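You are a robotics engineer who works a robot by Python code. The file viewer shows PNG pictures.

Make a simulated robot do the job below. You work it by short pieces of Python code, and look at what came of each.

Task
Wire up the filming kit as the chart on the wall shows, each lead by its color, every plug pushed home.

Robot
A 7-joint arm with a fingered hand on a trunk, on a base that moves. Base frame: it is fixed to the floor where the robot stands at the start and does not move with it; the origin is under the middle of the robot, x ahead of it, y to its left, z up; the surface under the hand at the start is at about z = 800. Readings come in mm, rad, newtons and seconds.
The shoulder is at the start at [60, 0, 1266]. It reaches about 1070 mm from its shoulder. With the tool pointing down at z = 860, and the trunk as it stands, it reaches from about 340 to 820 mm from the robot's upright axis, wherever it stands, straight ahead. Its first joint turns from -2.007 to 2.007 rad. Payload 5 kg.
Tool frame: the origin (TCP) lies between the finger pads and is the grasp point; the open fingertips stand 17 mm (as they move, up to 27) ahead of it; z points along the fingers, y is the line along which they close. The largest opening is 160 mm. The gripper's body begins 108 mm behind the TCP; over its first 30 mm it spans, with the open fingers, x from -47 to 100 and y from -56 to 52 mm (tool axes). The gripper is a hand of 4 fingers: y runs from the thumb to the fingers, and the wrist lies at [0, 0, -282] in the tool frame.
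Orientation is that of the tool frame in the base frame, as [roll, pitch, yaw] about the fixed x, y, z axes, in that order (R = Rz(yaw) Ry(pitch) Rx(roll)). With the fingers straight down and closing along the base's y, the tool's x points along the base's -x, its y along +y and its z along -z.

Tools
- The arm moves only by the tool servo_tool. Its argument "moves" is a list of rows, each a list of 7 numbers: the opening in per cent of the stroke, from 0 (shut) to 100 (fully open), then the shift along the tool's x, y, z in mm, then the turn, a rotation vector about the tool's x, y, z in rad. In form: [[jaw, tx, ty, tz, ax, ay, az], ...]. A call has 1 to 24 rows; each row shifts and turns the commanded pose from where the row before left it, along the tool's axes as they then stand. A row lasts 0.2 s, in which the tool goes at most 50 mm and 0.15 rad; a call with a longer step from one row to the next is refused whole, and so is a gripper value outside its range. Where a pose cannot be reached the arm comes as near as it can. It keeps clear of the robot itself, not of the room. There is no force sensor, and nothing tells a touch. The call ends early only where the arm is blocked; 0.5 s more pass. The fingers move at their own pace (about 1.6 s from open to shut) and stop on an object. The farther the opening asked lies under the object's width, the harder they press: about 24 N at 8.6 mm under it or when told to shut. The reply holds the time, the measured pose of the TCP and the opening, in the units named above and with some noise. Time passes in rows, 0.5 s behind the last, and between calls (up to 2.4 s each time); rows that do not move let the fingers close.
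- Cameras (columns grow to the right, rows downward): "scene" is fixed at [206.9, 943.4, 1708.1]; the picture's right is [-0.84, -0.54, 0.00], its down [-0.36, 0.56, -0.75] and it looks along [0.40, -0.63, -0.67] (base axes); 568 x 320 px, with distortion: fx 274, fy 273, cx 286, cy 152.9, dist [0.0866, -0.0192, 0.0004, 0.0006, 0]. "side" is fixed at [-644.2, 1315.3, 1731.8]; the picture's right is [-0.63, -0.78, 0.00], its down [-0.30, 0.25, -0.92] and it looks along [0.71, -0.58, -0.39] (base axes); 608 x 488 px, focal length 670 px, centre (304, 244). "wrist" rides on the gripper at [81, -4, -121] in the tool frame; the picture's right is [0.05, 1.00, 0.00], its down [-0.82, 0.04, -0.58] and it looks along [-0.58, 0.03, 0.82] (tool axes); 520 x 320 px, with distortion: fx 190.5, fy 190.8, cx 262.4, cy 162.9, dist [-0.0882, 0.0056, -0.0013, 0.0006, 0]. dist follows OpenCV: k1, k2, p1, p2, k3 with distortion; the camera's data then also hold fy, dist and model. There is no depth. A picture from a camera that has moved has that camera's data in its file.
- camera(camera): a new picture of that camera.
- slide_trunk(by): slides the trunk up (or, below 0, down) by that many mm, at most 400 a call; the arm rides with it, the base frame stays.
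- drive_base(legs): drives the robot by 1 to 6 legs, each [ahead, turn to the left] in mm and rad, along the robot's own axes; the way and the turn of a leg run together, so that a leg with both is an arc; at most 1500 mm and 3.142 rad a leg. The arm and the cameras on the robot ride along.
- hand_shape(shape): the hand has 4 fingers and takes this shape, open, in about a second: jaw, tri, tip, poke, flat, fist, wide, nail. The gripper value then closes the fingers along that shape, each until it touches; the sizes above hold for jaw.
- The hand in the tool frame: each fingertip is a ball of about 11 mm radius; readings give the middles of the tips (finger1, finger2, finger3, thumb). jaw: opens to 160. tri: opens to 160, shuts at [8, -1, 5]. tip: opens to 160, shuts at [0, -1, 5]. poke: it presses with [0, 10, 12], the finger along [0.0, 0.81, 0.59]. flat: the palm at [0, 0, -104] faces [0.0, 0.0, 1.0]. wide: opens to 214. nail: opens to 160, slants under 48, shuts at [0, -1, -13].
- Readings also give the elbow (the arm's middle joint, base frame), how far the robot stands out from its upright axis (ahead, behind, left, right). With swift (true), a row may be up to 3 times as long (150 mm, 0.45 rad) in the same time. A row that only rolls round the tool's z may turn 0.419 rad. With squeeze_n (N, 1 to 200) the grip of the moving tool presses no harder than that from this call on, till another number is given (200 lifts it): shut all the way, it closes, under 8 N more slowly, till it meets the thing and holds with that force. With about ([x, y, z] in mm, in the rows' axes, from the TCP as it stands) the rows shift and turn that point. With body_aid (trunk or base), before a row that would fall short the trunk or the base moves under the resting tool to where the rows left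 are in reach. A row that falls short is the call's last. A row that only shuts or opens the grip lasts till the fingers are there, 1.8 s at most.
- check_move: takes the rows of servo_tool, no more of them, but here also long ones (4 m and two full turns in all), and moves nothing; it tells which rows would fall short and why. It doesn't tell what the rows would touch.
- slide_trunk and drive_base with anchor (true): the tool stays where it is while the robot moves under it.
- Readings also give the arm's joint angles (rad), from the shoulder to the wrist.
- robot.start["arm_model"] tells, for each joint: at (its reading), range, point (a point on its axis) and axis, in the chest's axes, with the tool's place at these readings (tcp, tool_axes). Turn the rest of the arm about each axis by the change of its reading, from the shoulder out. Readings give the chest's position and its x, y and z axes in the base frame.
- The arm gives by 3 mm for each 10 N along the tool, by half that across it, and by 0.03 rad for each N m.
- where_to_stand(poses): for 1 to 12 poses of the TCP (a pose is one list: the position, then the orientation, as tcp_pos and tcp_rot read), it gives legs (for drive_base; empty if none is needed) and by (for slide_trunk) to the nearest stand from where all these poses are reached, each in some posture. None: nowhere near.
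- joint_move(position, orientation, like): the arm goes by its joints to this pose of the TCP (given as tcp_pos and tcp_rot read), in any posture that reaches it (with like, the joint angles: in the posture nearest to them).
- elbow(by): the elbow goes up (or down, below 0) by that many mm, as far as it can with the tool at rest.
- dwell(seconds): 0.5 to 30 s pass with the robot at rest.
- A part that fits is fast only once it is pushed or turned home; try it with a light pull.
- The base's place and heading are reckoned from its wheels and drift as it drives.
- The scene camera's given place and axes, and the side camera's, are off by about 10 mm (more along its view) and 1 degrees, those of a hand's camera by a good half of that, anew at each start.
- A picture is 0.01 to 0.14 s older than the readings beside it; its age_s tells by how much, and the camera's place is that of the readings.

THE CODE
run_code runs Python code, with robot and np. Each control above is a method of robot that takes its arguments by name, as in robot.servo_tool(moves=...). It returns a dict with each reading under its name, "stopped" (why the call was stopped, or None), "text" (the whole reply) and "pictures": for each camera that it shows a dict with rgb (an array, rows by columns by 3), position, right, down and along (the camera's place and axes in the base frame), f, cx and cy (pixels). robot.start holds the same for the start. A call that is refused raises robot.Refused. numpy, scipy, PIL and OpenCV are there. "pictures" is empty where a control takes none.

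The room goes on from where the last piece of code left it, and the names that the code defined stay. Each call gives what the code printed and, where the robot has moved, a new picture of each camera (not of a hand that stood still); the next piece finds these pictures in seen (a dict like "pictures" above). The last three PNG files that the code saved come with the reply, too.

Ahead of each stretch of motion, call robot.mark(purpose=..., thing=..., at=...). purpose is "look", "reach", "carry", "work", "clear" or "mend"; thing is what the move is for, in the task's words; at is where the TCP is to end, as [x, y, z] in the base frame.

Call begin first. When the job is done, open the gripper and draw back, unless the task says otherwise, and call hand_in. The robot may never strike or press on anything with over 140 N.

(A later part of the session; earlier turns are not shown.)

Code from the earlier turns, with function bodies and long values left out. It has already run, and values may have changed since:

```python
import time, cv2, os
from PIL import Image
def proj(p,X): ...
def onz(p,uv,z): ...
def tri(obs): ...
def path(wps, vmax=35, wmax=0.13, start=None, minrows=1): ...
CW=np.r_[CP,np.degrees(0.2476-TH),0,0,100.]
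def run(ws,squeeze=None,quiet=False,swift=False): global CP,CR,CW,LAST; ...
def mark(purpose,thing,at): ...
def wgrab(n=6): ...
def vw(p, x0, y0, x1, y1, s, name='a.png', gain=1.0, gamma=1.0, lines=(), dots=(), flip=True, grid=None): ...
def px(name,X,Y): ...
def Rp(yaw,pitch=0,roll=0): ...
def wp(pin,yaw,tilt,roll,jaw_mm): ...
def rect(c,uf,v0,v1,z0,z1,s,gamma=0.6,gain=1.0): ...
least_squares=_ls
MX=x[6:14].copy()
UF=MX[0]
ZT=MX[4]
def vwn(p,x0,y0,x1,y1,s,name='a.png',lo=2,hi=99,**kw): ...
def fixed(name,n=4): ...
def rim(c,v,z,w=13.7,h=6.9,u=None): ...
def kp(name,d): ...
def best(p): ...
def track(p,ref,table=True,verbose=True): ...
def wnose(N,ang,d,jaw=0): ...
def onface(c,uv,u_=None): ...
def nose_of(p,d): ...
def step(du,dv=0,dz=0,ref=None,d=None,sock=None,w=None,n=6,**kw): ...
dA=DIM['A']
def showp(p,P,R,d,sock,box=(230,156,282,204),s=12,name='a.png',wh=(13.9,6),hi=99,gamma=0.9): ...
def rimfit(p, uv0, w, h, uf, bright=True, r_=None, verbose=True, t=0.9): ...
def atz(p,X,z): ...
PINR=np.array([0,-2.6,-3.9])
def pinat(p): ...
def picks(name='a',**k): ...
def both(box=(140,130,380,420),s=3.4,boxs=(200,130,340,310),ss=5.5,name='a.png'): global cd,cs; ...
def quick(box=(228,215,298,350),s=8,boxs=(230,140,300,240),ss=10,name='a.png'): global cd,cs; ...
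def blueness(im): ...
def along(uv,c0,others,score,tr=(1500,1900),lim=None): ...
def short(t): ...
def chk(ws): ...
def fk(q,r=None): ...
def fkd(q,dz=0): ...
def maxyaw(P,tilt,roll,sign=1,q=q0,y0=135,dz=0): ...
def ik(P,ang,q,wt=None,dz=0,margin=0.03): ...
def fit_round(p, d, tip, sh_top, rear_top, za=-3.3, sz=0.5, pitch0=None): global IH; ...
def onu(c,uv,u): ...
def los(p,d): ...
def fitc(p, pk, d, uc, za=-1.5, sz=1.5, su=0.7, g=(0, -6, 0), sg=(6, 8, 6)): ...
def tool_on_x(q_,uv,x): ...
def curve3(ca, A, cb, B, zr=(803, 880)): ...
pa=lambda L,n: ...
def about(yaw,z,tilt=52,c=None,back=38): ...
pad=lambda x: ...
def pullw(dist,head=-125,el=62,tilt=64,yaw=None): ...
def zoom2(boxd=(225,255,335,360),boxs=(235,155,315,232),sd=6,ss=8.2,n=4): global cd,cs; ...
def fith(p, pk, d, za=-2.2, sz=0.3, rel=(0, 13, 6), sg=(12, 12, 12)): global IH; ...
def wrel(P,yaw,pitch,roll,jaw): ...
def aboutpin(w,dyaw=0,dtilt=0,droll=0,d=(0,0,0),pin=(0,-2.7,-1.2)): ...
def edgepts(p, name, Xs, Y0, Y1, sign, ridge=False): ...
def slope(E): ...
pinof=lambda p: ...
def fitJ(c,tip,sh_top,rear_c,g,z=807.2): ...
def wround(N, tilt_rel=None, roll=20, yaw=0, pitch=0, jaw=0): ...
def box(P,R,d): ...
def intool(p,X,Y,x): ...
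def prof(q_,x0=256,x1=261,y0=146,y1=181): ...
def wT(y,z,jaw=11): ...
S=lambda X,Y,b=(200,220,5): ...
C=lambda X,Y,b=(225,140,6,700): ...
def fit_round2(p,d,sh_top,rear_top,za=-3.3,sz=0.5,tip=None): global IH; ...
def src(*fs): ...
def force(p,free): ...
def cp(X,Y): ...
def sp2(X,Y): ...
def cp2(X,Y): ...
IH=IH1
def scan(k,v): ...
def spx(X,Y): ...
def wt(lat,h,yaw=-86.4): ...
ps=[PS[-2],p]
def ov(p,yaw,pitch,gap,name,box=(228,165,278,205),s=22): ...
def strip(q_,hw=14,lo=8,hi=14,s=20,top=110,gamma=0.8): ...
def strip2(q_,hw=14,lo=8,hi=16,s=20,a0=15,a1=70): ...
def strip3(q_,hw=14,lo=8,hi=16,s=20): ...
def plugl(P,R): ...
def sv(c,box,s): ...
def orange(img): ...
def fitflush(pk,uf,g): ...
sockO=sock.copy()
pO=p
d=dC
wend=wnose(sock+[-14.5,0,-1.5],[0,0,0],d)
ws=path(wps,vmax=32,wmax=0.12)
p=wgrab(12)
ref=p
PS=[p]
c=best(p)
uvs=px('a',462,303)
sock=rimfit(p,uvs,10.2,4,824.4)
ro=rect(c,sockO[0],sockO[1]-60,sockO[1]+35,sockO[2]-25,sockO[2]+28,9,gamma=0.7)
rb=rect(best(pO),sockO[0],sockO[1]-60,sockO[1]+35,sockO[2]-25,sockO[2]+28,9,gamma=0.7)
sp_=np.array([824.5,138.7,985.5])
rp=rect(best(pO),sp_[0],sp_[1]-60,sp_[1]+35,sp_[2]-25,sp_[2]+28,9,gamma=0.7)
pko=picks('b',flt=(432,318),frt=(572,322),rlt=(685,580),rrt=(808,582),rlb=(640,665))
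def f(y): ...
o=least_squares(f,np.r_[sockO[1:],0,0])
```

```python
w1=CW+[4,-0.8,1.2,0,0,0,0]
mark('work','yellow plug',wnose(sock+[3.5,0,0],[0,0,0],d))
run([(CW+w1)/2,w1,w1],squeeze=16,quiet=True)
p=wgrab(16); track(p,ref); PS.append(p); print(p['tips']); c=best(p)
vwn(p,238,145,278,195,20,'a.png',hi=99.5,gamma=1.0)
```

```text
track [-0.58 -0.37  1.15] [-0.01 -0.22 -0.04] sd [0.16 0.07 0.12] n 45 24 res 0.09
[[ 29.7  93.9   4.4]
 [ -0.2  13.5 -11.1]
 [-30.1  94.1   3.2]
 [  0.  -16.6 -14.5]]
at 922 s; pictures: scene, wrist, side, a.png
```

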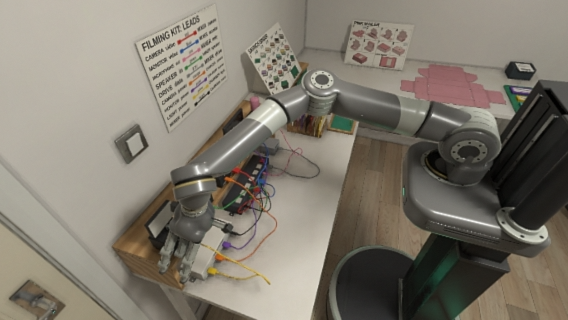

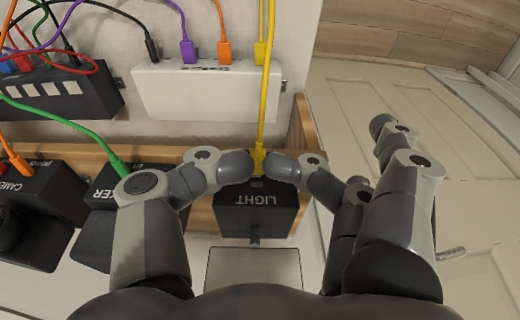

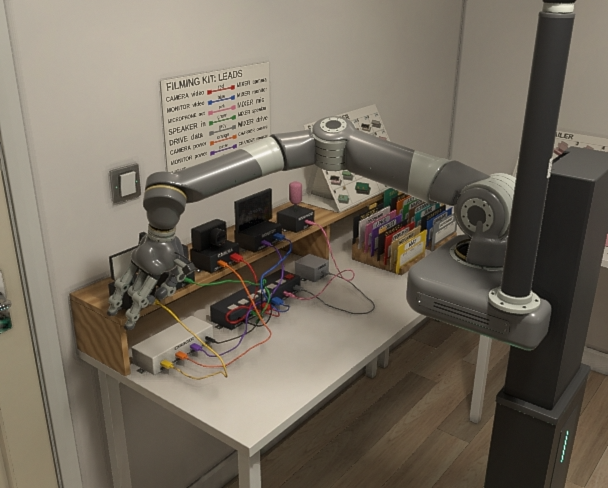

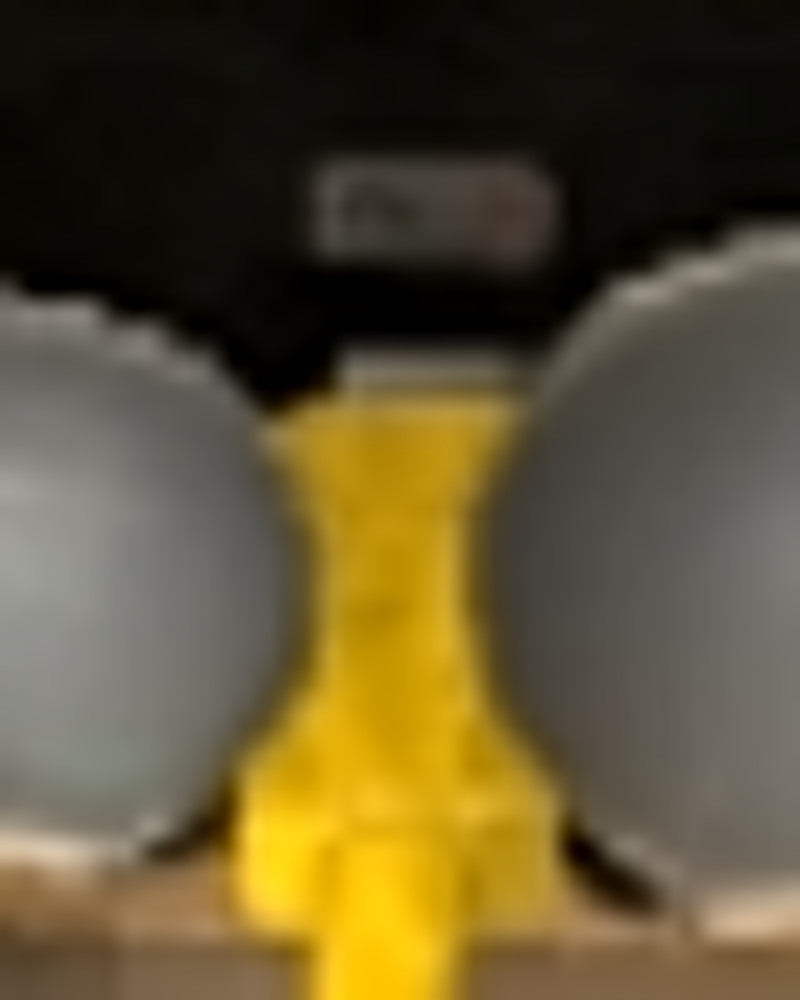

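```python
pk=picks('a',nlt=(340,352),nrt=(512,354),fct=(418,400),rlt=(240,815),rrt=(553,822),rlb=(245,922),rrb=(548,932))
fith(p,pk,d,za=-0.3,rel=(0,8,3))
s2=rimfit(p,px('a',430,208),10.2,4,824.4)
print(nose_of(p,d)-sock)
R=p['TR']@IH[1]; P=p['TP']+p['TR']@IH[0]
showp(p,P,R,d,sock,box=(238,145,278,195),s=16,name='b.png',wh=(10.2,4),hi=99.5)
print(wnose(sock+[-2.2,-0.3,-0.1],[0,-1,0],d).round(2),CW)
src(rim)
print(np.degrees(np.arctan(MX[1])))
```

```text
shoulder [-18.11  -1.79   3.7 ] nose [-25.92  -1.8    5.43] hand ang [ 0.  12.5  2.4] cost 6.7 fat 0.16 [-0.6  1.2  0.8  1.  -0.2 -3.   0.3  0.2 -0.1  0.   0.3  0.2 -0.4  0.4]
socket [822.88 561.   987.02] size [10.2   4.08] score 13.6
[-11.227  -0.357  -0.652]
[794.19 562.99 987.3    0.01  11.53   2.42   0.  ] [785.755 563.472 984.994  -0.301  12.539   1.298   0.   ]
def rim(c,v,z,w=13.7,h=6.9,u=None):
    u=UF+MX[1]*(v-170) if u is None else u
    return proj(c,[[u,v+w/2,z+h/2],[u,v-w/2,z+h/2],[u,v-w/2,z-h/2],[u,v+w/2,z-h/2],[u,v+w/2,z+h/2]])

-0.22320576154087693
at 922 s; pictures: b.png
```

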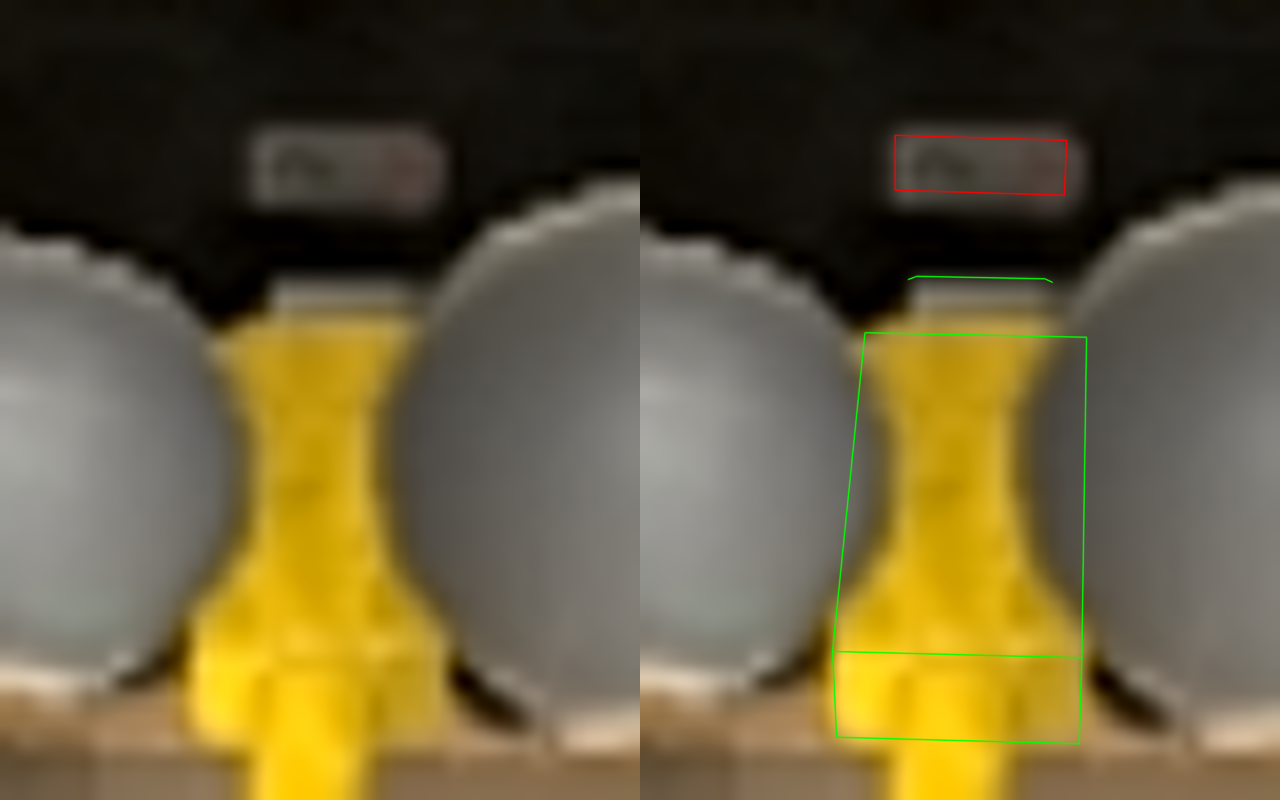

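```python
sock=(sock+s2)/2; lag=p['TP']-p['CP']; print(sock,lag)
w1=wnose(sock+[-2.2,-0.1,-0.1]-lag*0.8,[0,-1,0],d)
p=step(0,ref=ref,d=d,sock=sock,w=path([w1],minrows=3),n=12)
R=p['TR']@IH[1]; P=p['TP']+p['TR']@IH[0]
showp(p,P,R,d,sock,box=(238,150,278,195),s=16,name='b.png',wh=(10.2,4),hi=99.5)
```

```text
[822.875 561.248 987.099] [-0.577 -0.367  1.147]
lag [-0.34 -0.33  1.27] rot [-0.18 -0.01 -0.07] nose-sock [-2.08 -0.17  0.26] w 3.1 [-0.2, 13.5, -11.1] [0.0, -16.6, -14.5]
at 923 s; pictures: scene, wrist, side, b.png
```

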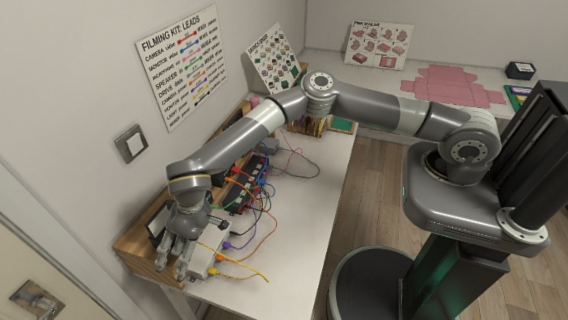

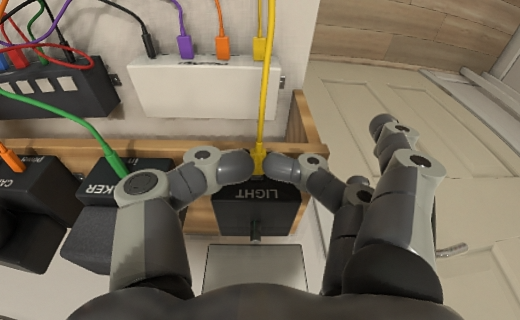

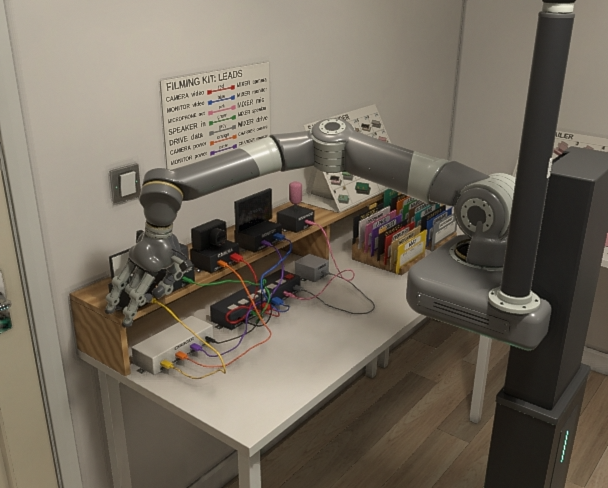

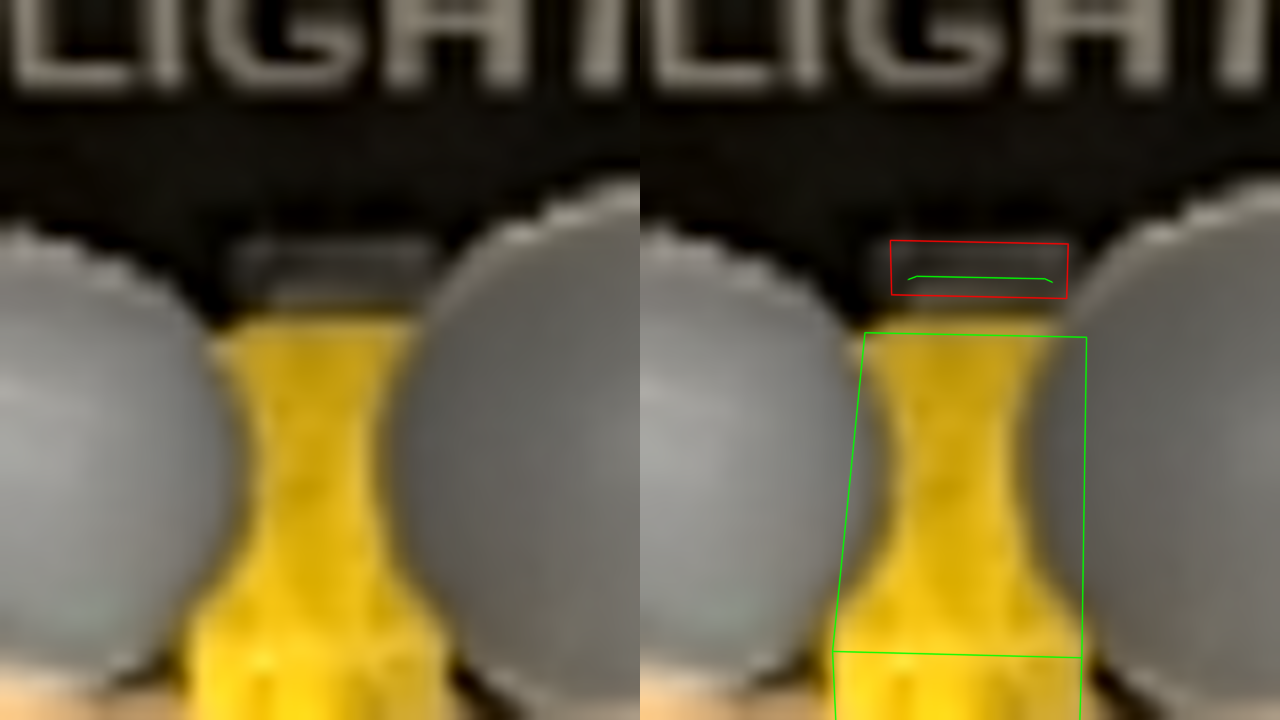

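```python
free=p['TP']-p['CP']
p=step(0,ref=ref,d=d,sock=sock,w=[CW+[2,0.15,-0.15,0,0,0,0],CW+[4.2,0.15,-0.15,0,0,0,0]],n=10); print(force(p,free))
R=p['TR']@IH[1]; P=p['TP']+p['TR']@IH[0]
showp(p,P,R,d,sock,box=(238,150,278,195),s=16,name='b.png',wh=(10.2,4),hi=99.5)
```

```text
lag [-0.27 -0.08  0.67] rot [-0.2  -0.14 -0.06] nose-sock [ 2.19  0.24 -0.43] w 3.1 [-0.2, 13.5, -11.1] [0.0, -16.6, -14.5]
[ 0.  2. -2.]
at 924 s; pictures: scene, wrist, side, b.png
```

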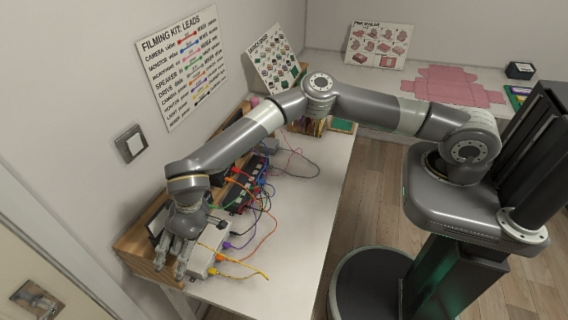

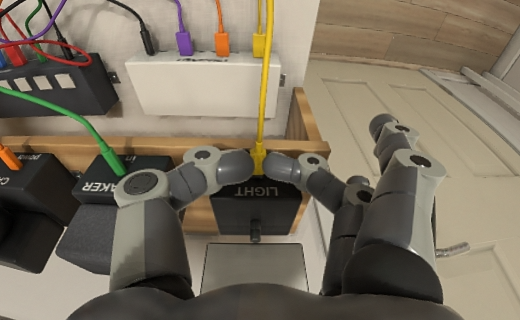

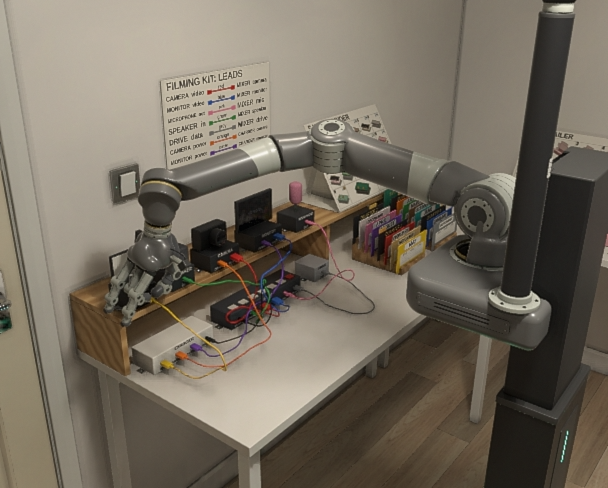

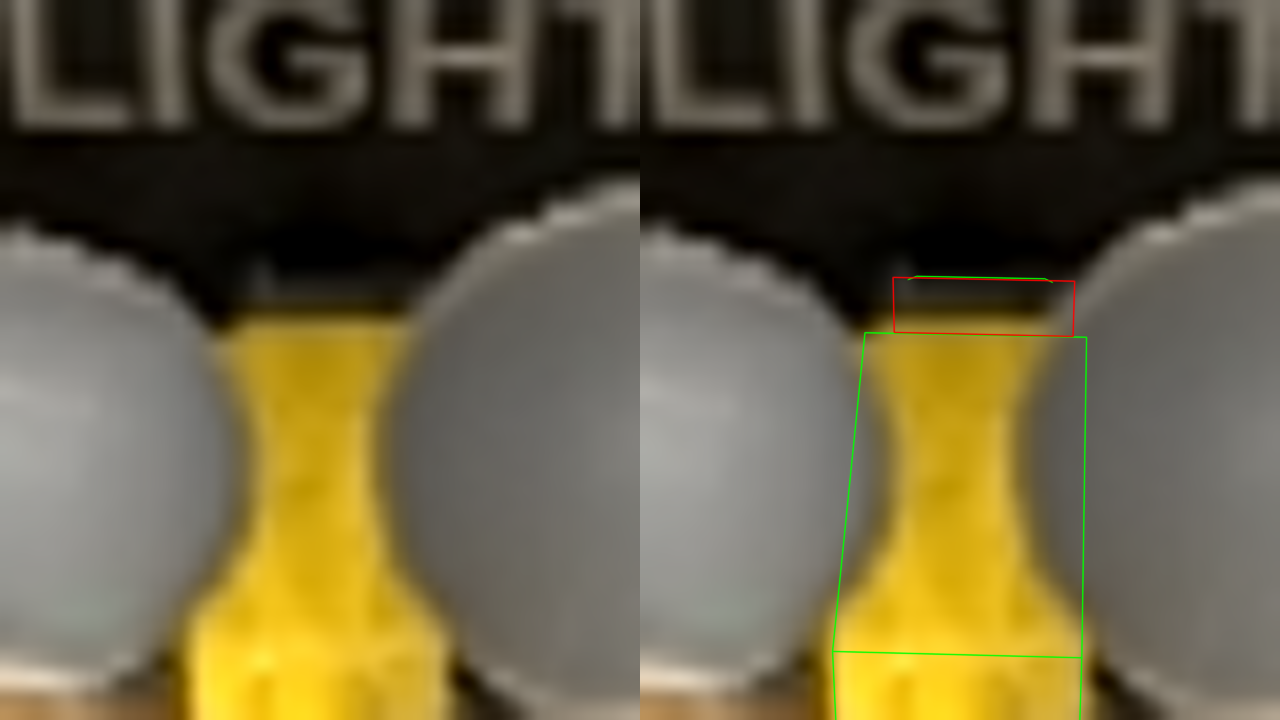

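```python
p=step(2.6,0.1,-0.1,ref=ref,d=d,sock=sock,n=10); print(force(p,free))
R=p['TR']@IH[1]; P=p['TP']+p['TR']@IH[0]
showp(p,P,R,d,sock,box=(238,150,278,195),s=16,name='b.png',wh=(10.2,4),hi=99.5)
```

```text
lag [-1.94 -0.5   0.3 ] rot [-0.2  -0.17 -0.08] nose-sock [ 3.12 -0.09 -0.89] w 3.1 [-0.2, 13.5, -11.1] [0.0, -16.6, -14.5]
[-11.  -1.  -4.]
at 924 s; pictures: scene, wrist, side, b.png
```

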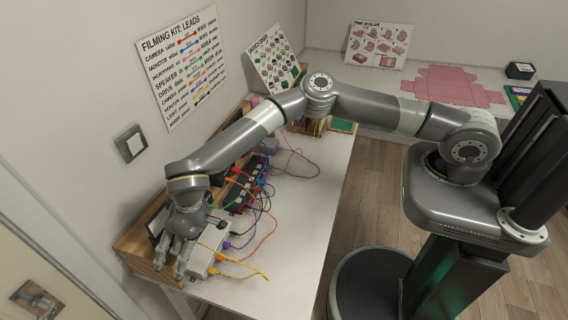

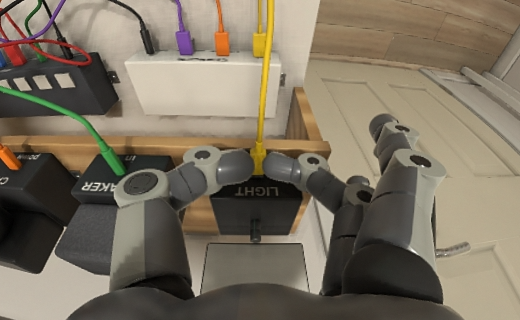

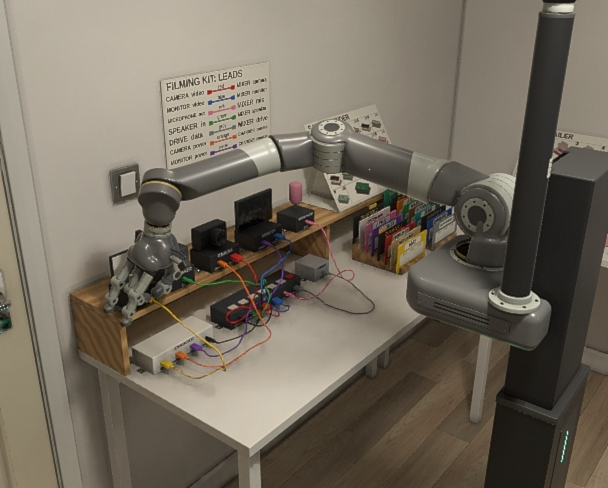

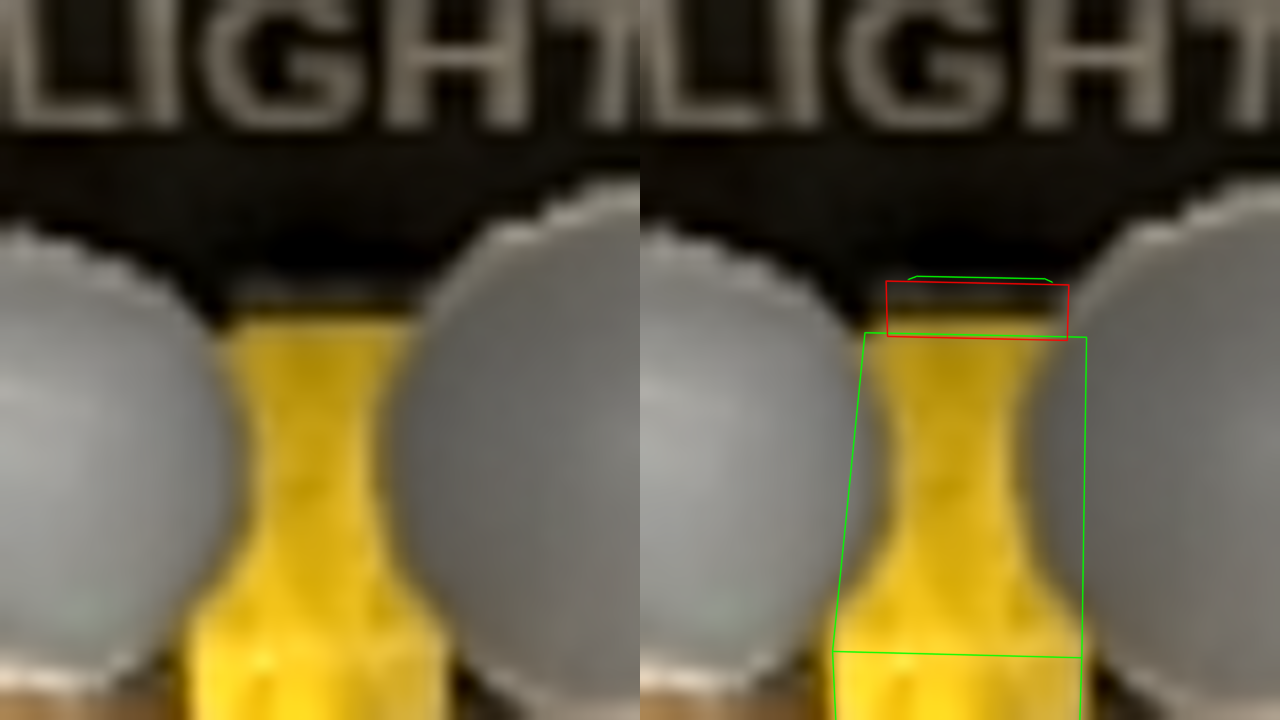

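```python
p=step(1.0,-0.1,-0.9,ref=ref,d=d,sock=sock,n=10); print(force(p,free))
R=p['TR']@IH[1]; P=p['TP']+p['TR']@IH[0]
showp(p,P,R,d,sock,box=(238,150,278,195),s=16,name='b.png',wh=(10.2,4),hi=99.5)
```

```text
lag [-2.73 -0.29  1.01] rot [-0.21 -0.22 -0.1 ] nose-sock [ 3.33  0.   -1.05] w 3.1 [-0.2, 13.5, -11.1] [0.0, -16.6, -14.5]
[-16.   0.  -2.]
at 925 s; pictures: scene, wrist, side, b.png
```

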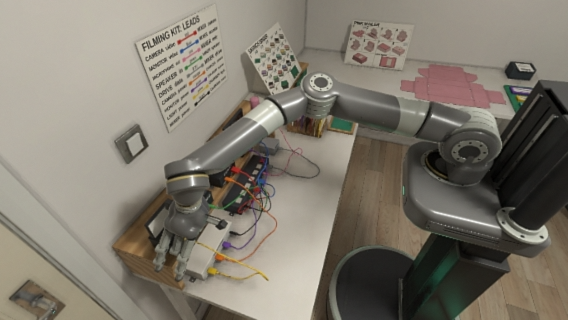

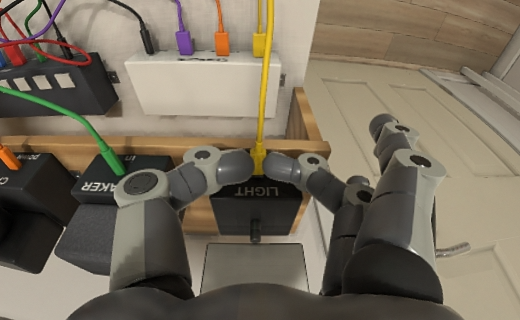

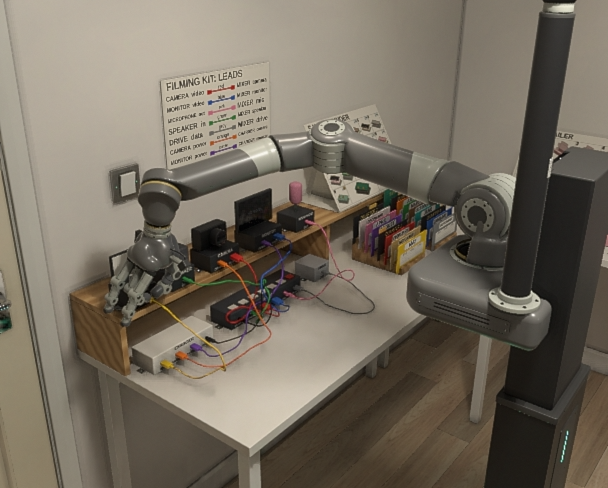

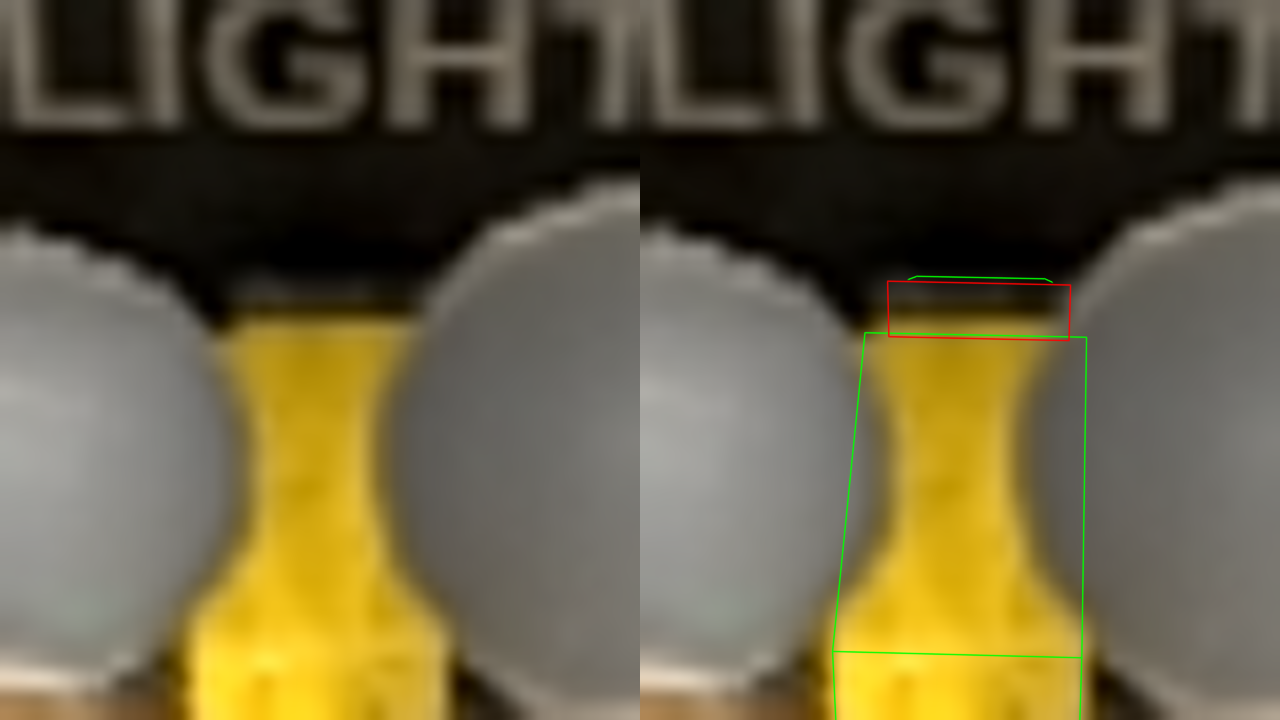

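```python
nz=IH[0]+IH[1]@[d[3]+d[6],0,0]
w1=aboutpin(CW,0,0,2.5,(0.3,0,-0.2),pin=nz)
p=step(0,ref=ref,d=d,sock=sock,w=[(CW+w1)/2,w1],n=10); print(force(p,free))
R=p['TR']@IH[1]; P=p['TP']+p['TR']@IH[0]
showp(p,P,R,d,sock,box=(238,150,278,195),s=16,name='b.png',wh=(10.2,4),hi=99.5)
```

```text
lag [-1.89  0.19  1.53] rot [-0.13  0.24  0.16] nose-sock [ 4.48  0.6  -0.95] w 2.6 [-0.2, 13.5, -11.1] [0.0, -16.6, -14.5]
[-10.   4.   0.]
at 926 s; pictures: scene, wrist, side, b.png
```

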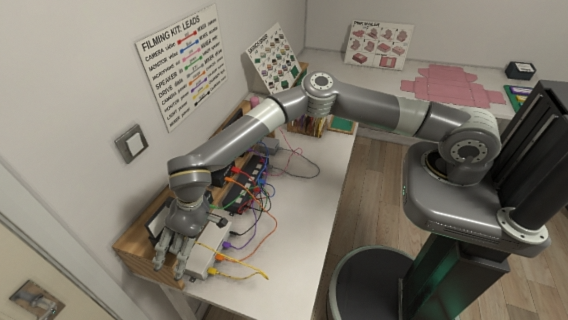

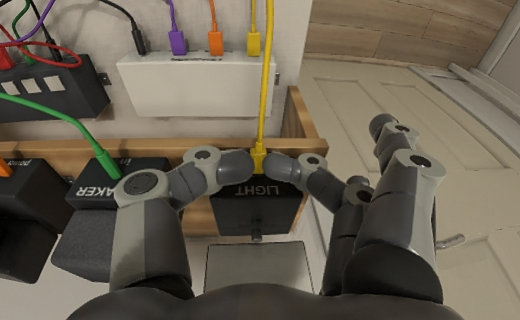

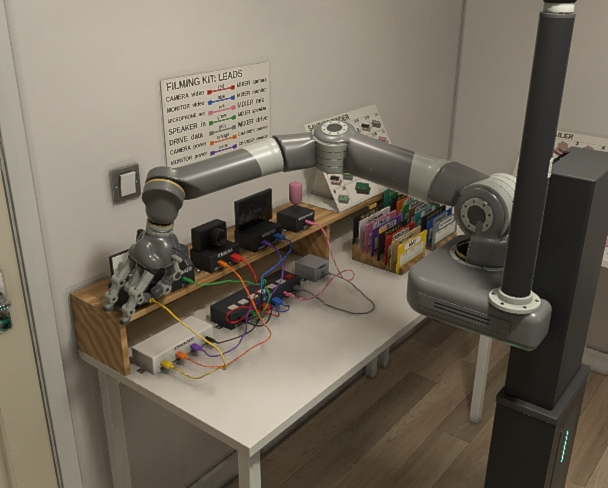

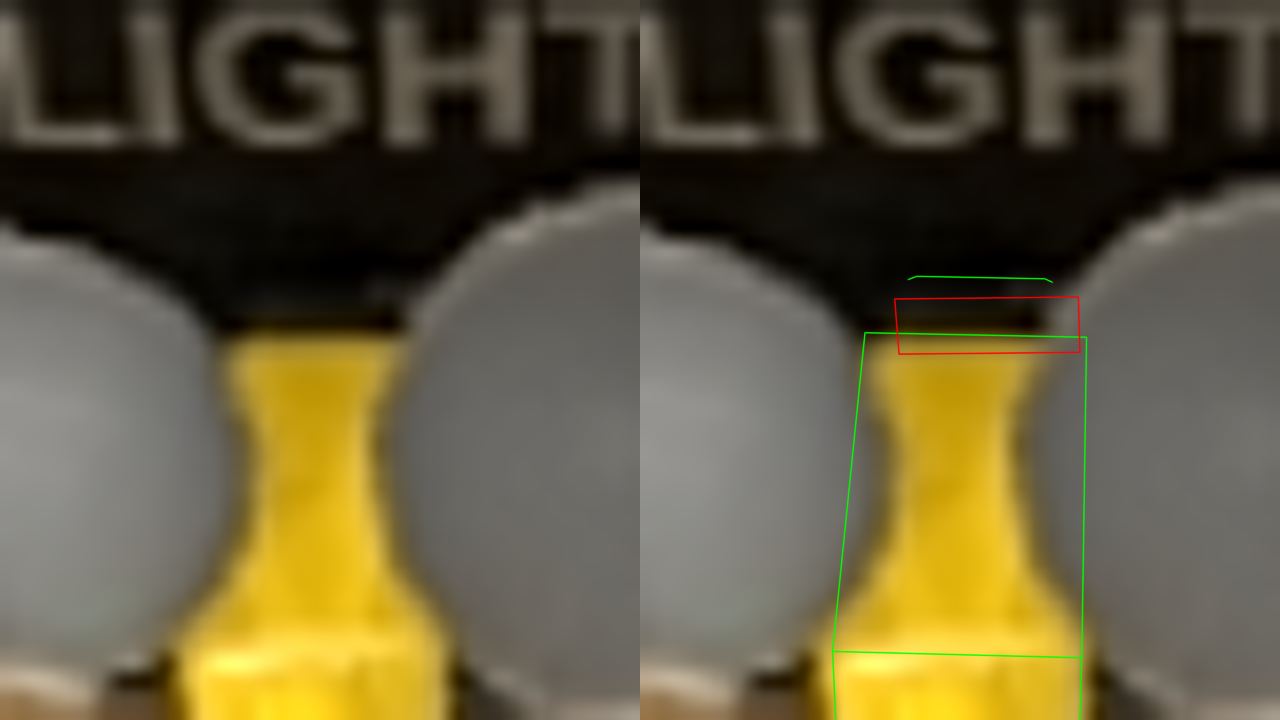

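```python
PIN=PINR.copy()
lag=p['TP']-p['CP']-free
w0=CW+np.r_[lag[0]*0.9,0,0,0,0,0,0]; w1=w0.copy(); w1[6]=15/1.6
off=np.array([-0.3,-0.2,1.2])
wb=wp(np.array([sock[0]-5.5-24.8-10,sock[1],sock[2]-2.5])-off,0,18,7.5,15)
wm=(w1+wb)/2
print(w1.round(1),wb.round(1))
run([w0,w1],squeeze=200,quiet=True)
run(path([wb],vmax=7,wmax=0.06),quiet=True)
p=wgrab(14); track(p,ref); PS.append(p); print(pinat(p),p['tips'])
vwn(p,232,135,282,200,16,'a.png',hi=99,gamma=0.9)
```

```text
[801.4 563.4 985.    0.   11.5   4.9   9.4] [784.1 564.5 980.1   0.   18.    7.5   9.4]
track [-0.4  -0.49  1.16] [0.19 0.04 0.03] sd [0.21 0.08 0.11] n 36 13 res 0.14
[782.48 560.94 984.55] [[ 28.8 122.8 -12.7]
 [  0.1  17.9 -11.5]
 [-29.9 124.4 -14.8]
 [  0.  -20.8 -14. ]]
at 929 s; pictures: scene, wrist, side, a.png
```

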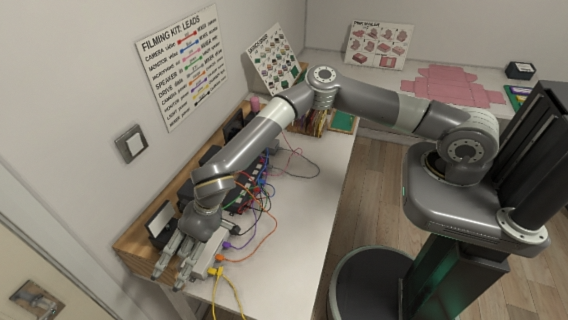

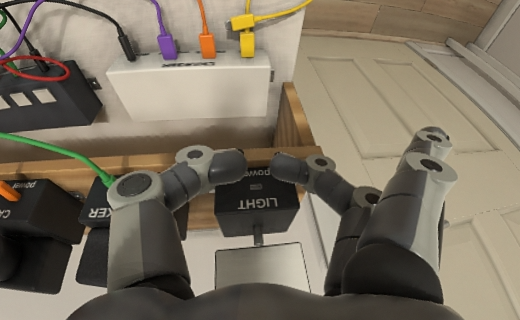

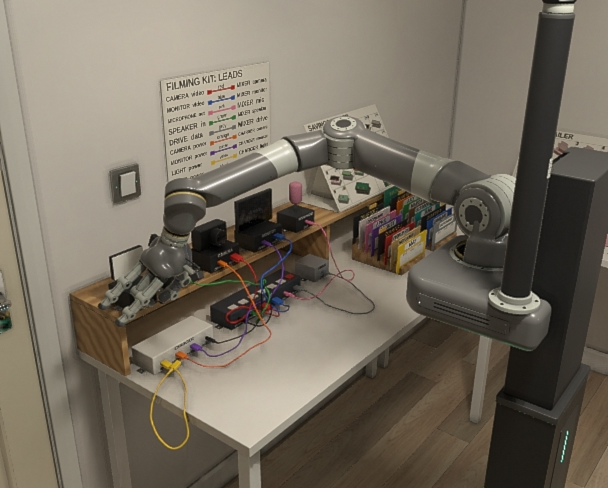

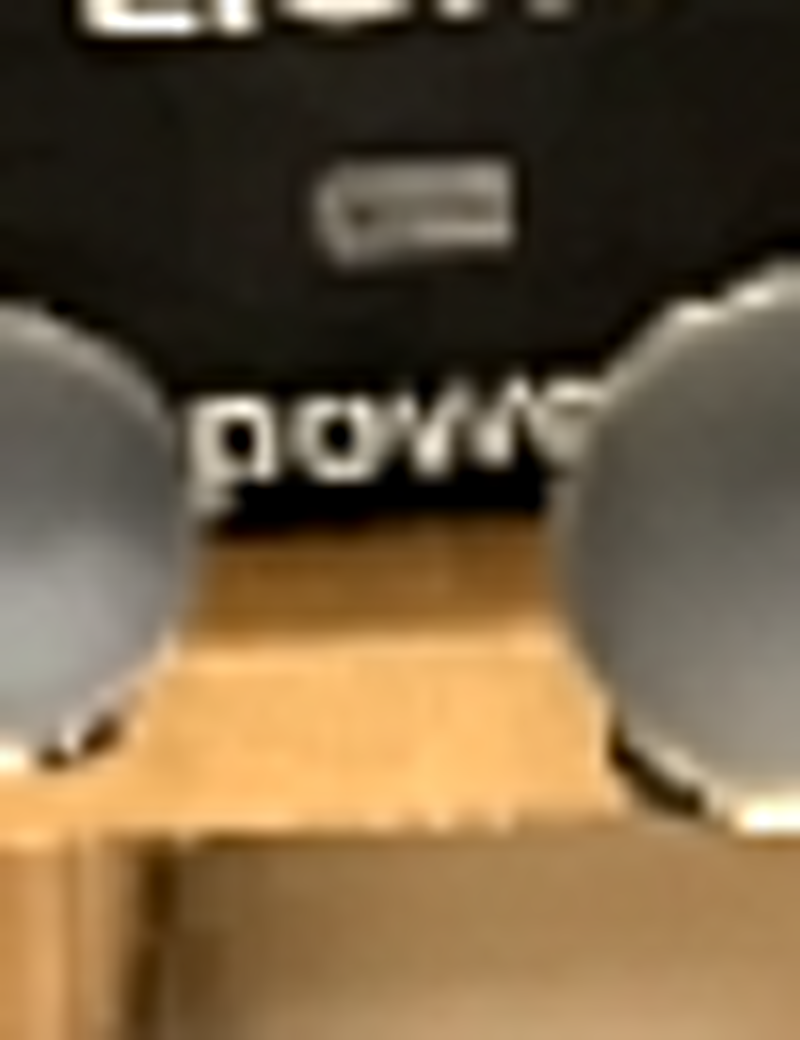

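```python
c=best(p); pY=p
vwn(p,195,0,330,75,10,'a.png',hi=99.5,gamma=1.0)
cd=fixed('side',12); cs=fixed('scene',12)
vw(cd,140,340,215,455,10,'b.png',flip=False,gamma=0.8); vw(cs,195,250,265,320,14,'c.png',flip=False,gamma=0.8);
```

```text
at 929 s; pictures: a.png, b.png, c.png
```

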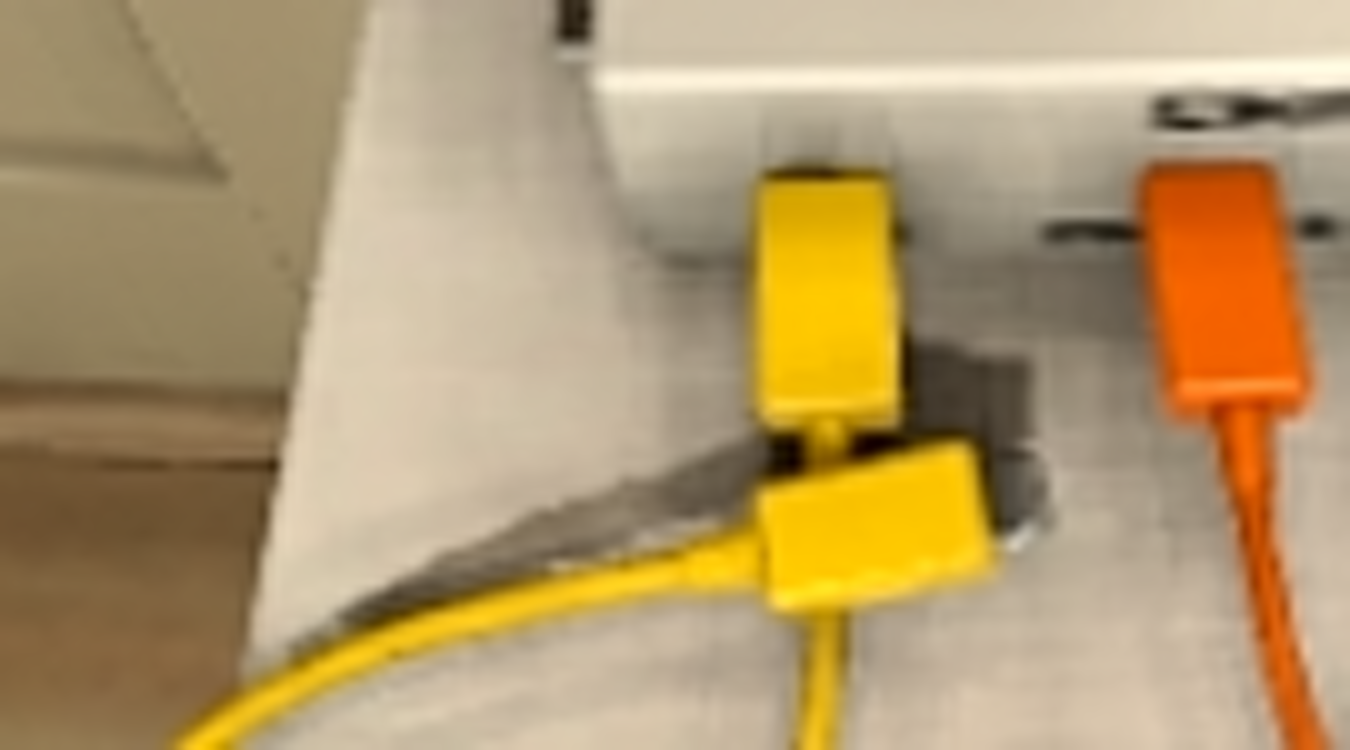

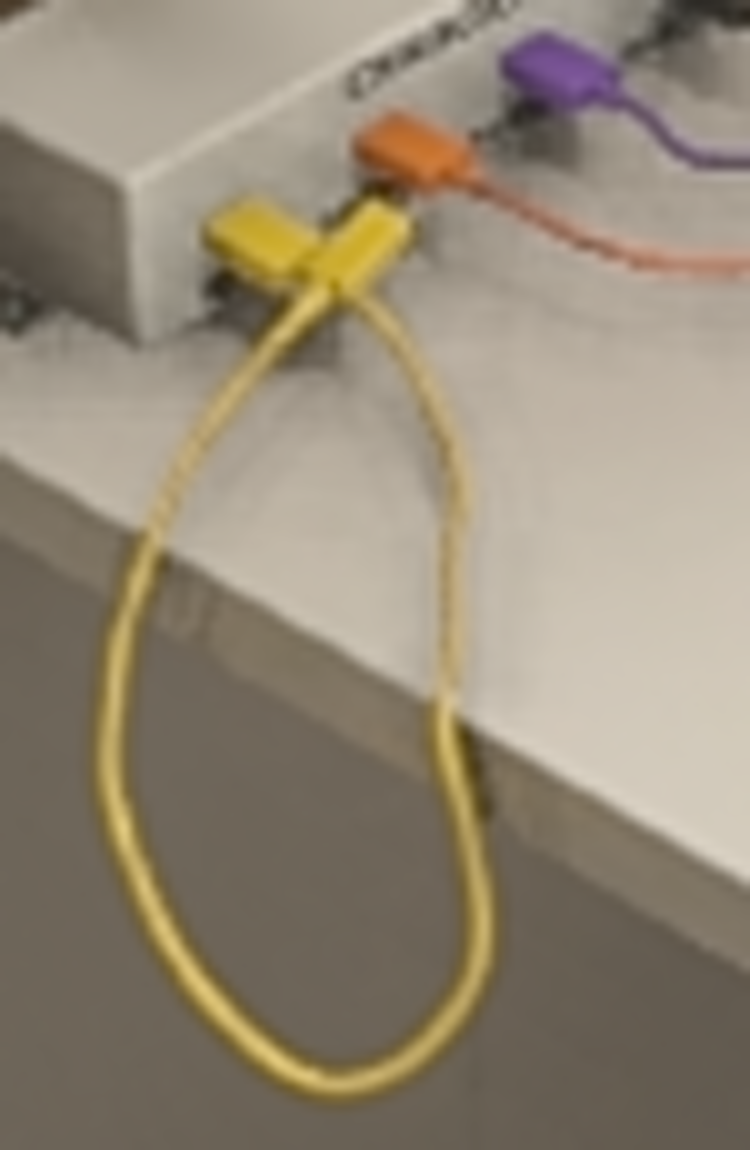

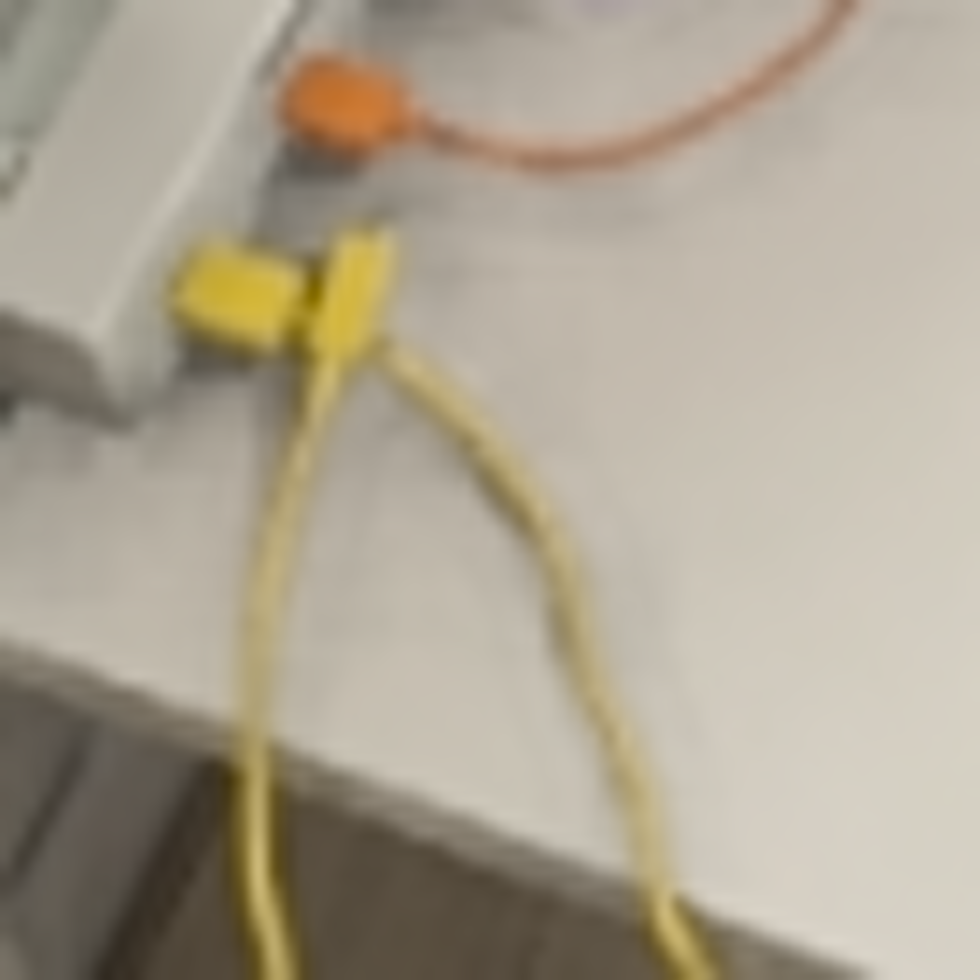

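```python
A=[px('a',*x) for x in [(1030,500),(980,505),(765,550),(690,565),(600,583),(500,610),(400,642),(300,685),(200,745)]]
Bd=[px('b',*x) for x in [(410,200),(392,215),(322,285),(295,320),(250,370),(205,440),(170,500),(145,560),(118,660),(108,760),(125,850),(175,960),(250,1050),(340,1085)]]
Bs=[px('c',*x) for x in [(378,210),(370,240),(335,350),(318,410),(290,480),(265,570),(255,680),(255,780),(262,880),(280,980)]]
print(curve3(c,A,cd,Bd,zr=(780,860)).round(1)); print(curve3(c,A,cs,Bs,zr=(780,860)).round(1))
print('loop',curve3(cs,Bs[4:],cd,Bd,zr=(650,860)).round(1))
print('edge',[onz(c,px('a',*x),ZT).round(1) for x in [(370,10),(300,340),(245,660)]])
print('A strand',[onz(cd,px('b',*x),ZT+2).round(1) for x in [(458,500),(452,600),(447,700)]])
print('charger corner',onz(c,px('a',595,75),849.5).round(1))
vw(p,230,60,350,170,9,'c.png')
```

```text
[[733.4 539.7 835.5   0.3]
 [732.9 545.2 835.8   0. ]
 [729.1 569.  832.2   0.1]
 [728.3 577.6 829.    0. ]
 [727.1 588.1 825.2   0. ]
 [724.4 599.6 823.5   0. ]
 [722.2 612.4 816.8   0. ]
 [717.9 624.4 813.5   0. ]
 [710.6 634.1 816.2   0. ]]
[[739.8 538.9 814.    0.5]
 [734.6 545.1 829.8   0.2]
 [721.8 566.8 859.    0.1]
 [720.1 574.  859.8   0.1]
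 [723.5 586.  839.2   0.1]
 [735.  608.3 780.2   0.2]
 [728.7 619.3 788.5   0. ]
 [722.  629.9 794.2   0. ]
 [715.1 642.1 791.8   0. ]]
loop [[729.3 594.5 820.    0.1]
 [728.8 609.5 809.2   0.1]
 [720.5 628.7 805.5   0. ]
 [712.4 644.4 799.5   0.1]
 [704.4 658.2 789.8   0. ]
 [705.4 662.8 745.    0. ]]
edge [array([809. , 634.1, 802.4]), array([760.7, 635.5, 802.4]), array([722.5, 635. , 802.4])]
A strand [array([670.5, 586.5, 804.4]), array([643.8, 613.2, 804.4]), array([618.2, 638.6, 804.4])]
charger corner [775.5 589.6 849.5]
at 929 s; pictures: c.png
```

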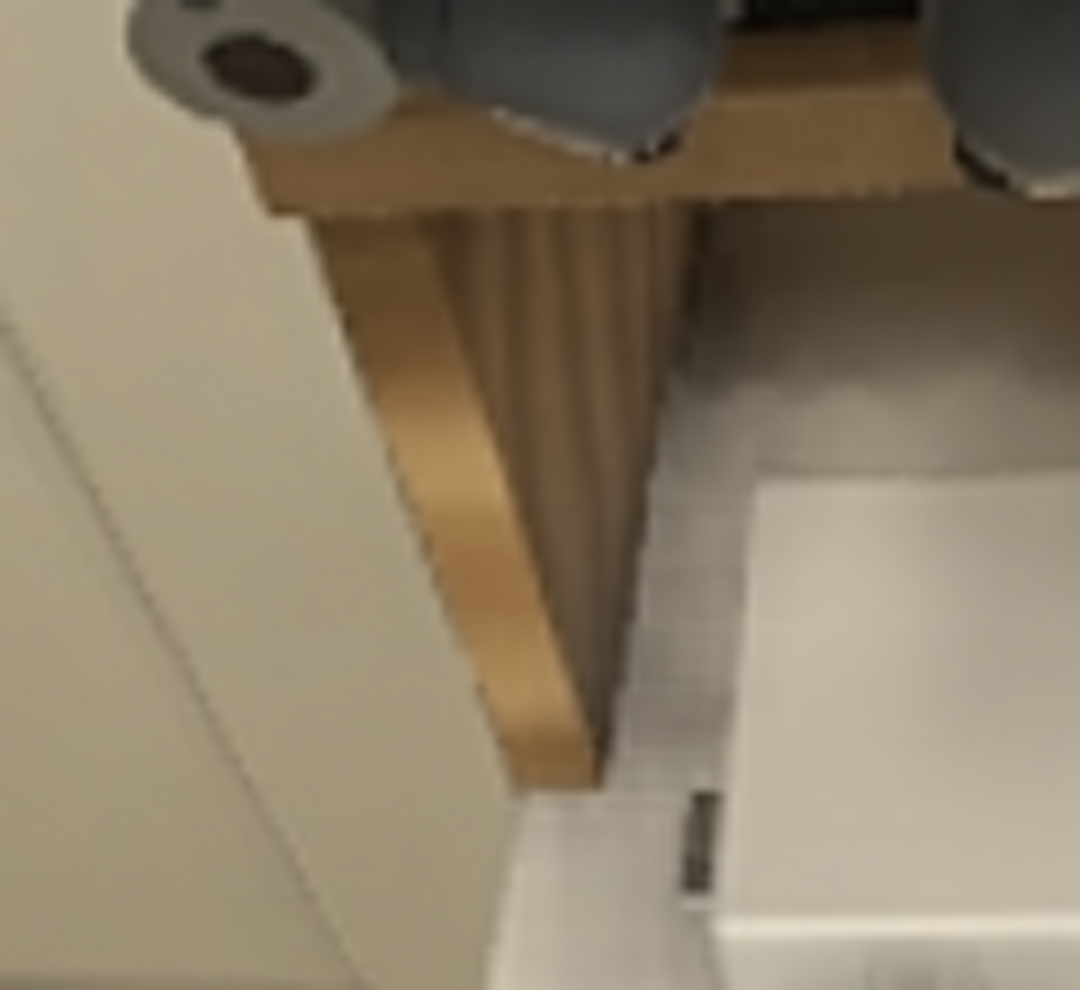

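```python
out=[]
for x in (PS[0],PS[3],PS[-2],pY):
    cc=best(x); uf=UF+MX[1]*(520-170)
    a=rect(cc,uf,455,600,790,856,8,gamma=1.2); out.append(a)
Image.fromarray(np.vstack(out[::1][:1]+out[-1:])).save('a.png')
print(UF,dA)
vwn(PS[0],170,30,285,85,13,'b.png',gamma=1.3); vwn(pY,150,5,275,70,12,'c.png',gamma=1.3);
```

```text
773.7833301640613 [26.2 16.   7.7  7.3 12.   4.5  1.7  0.7]
at 929 s; pictures: a.png, b.png, c.png
```

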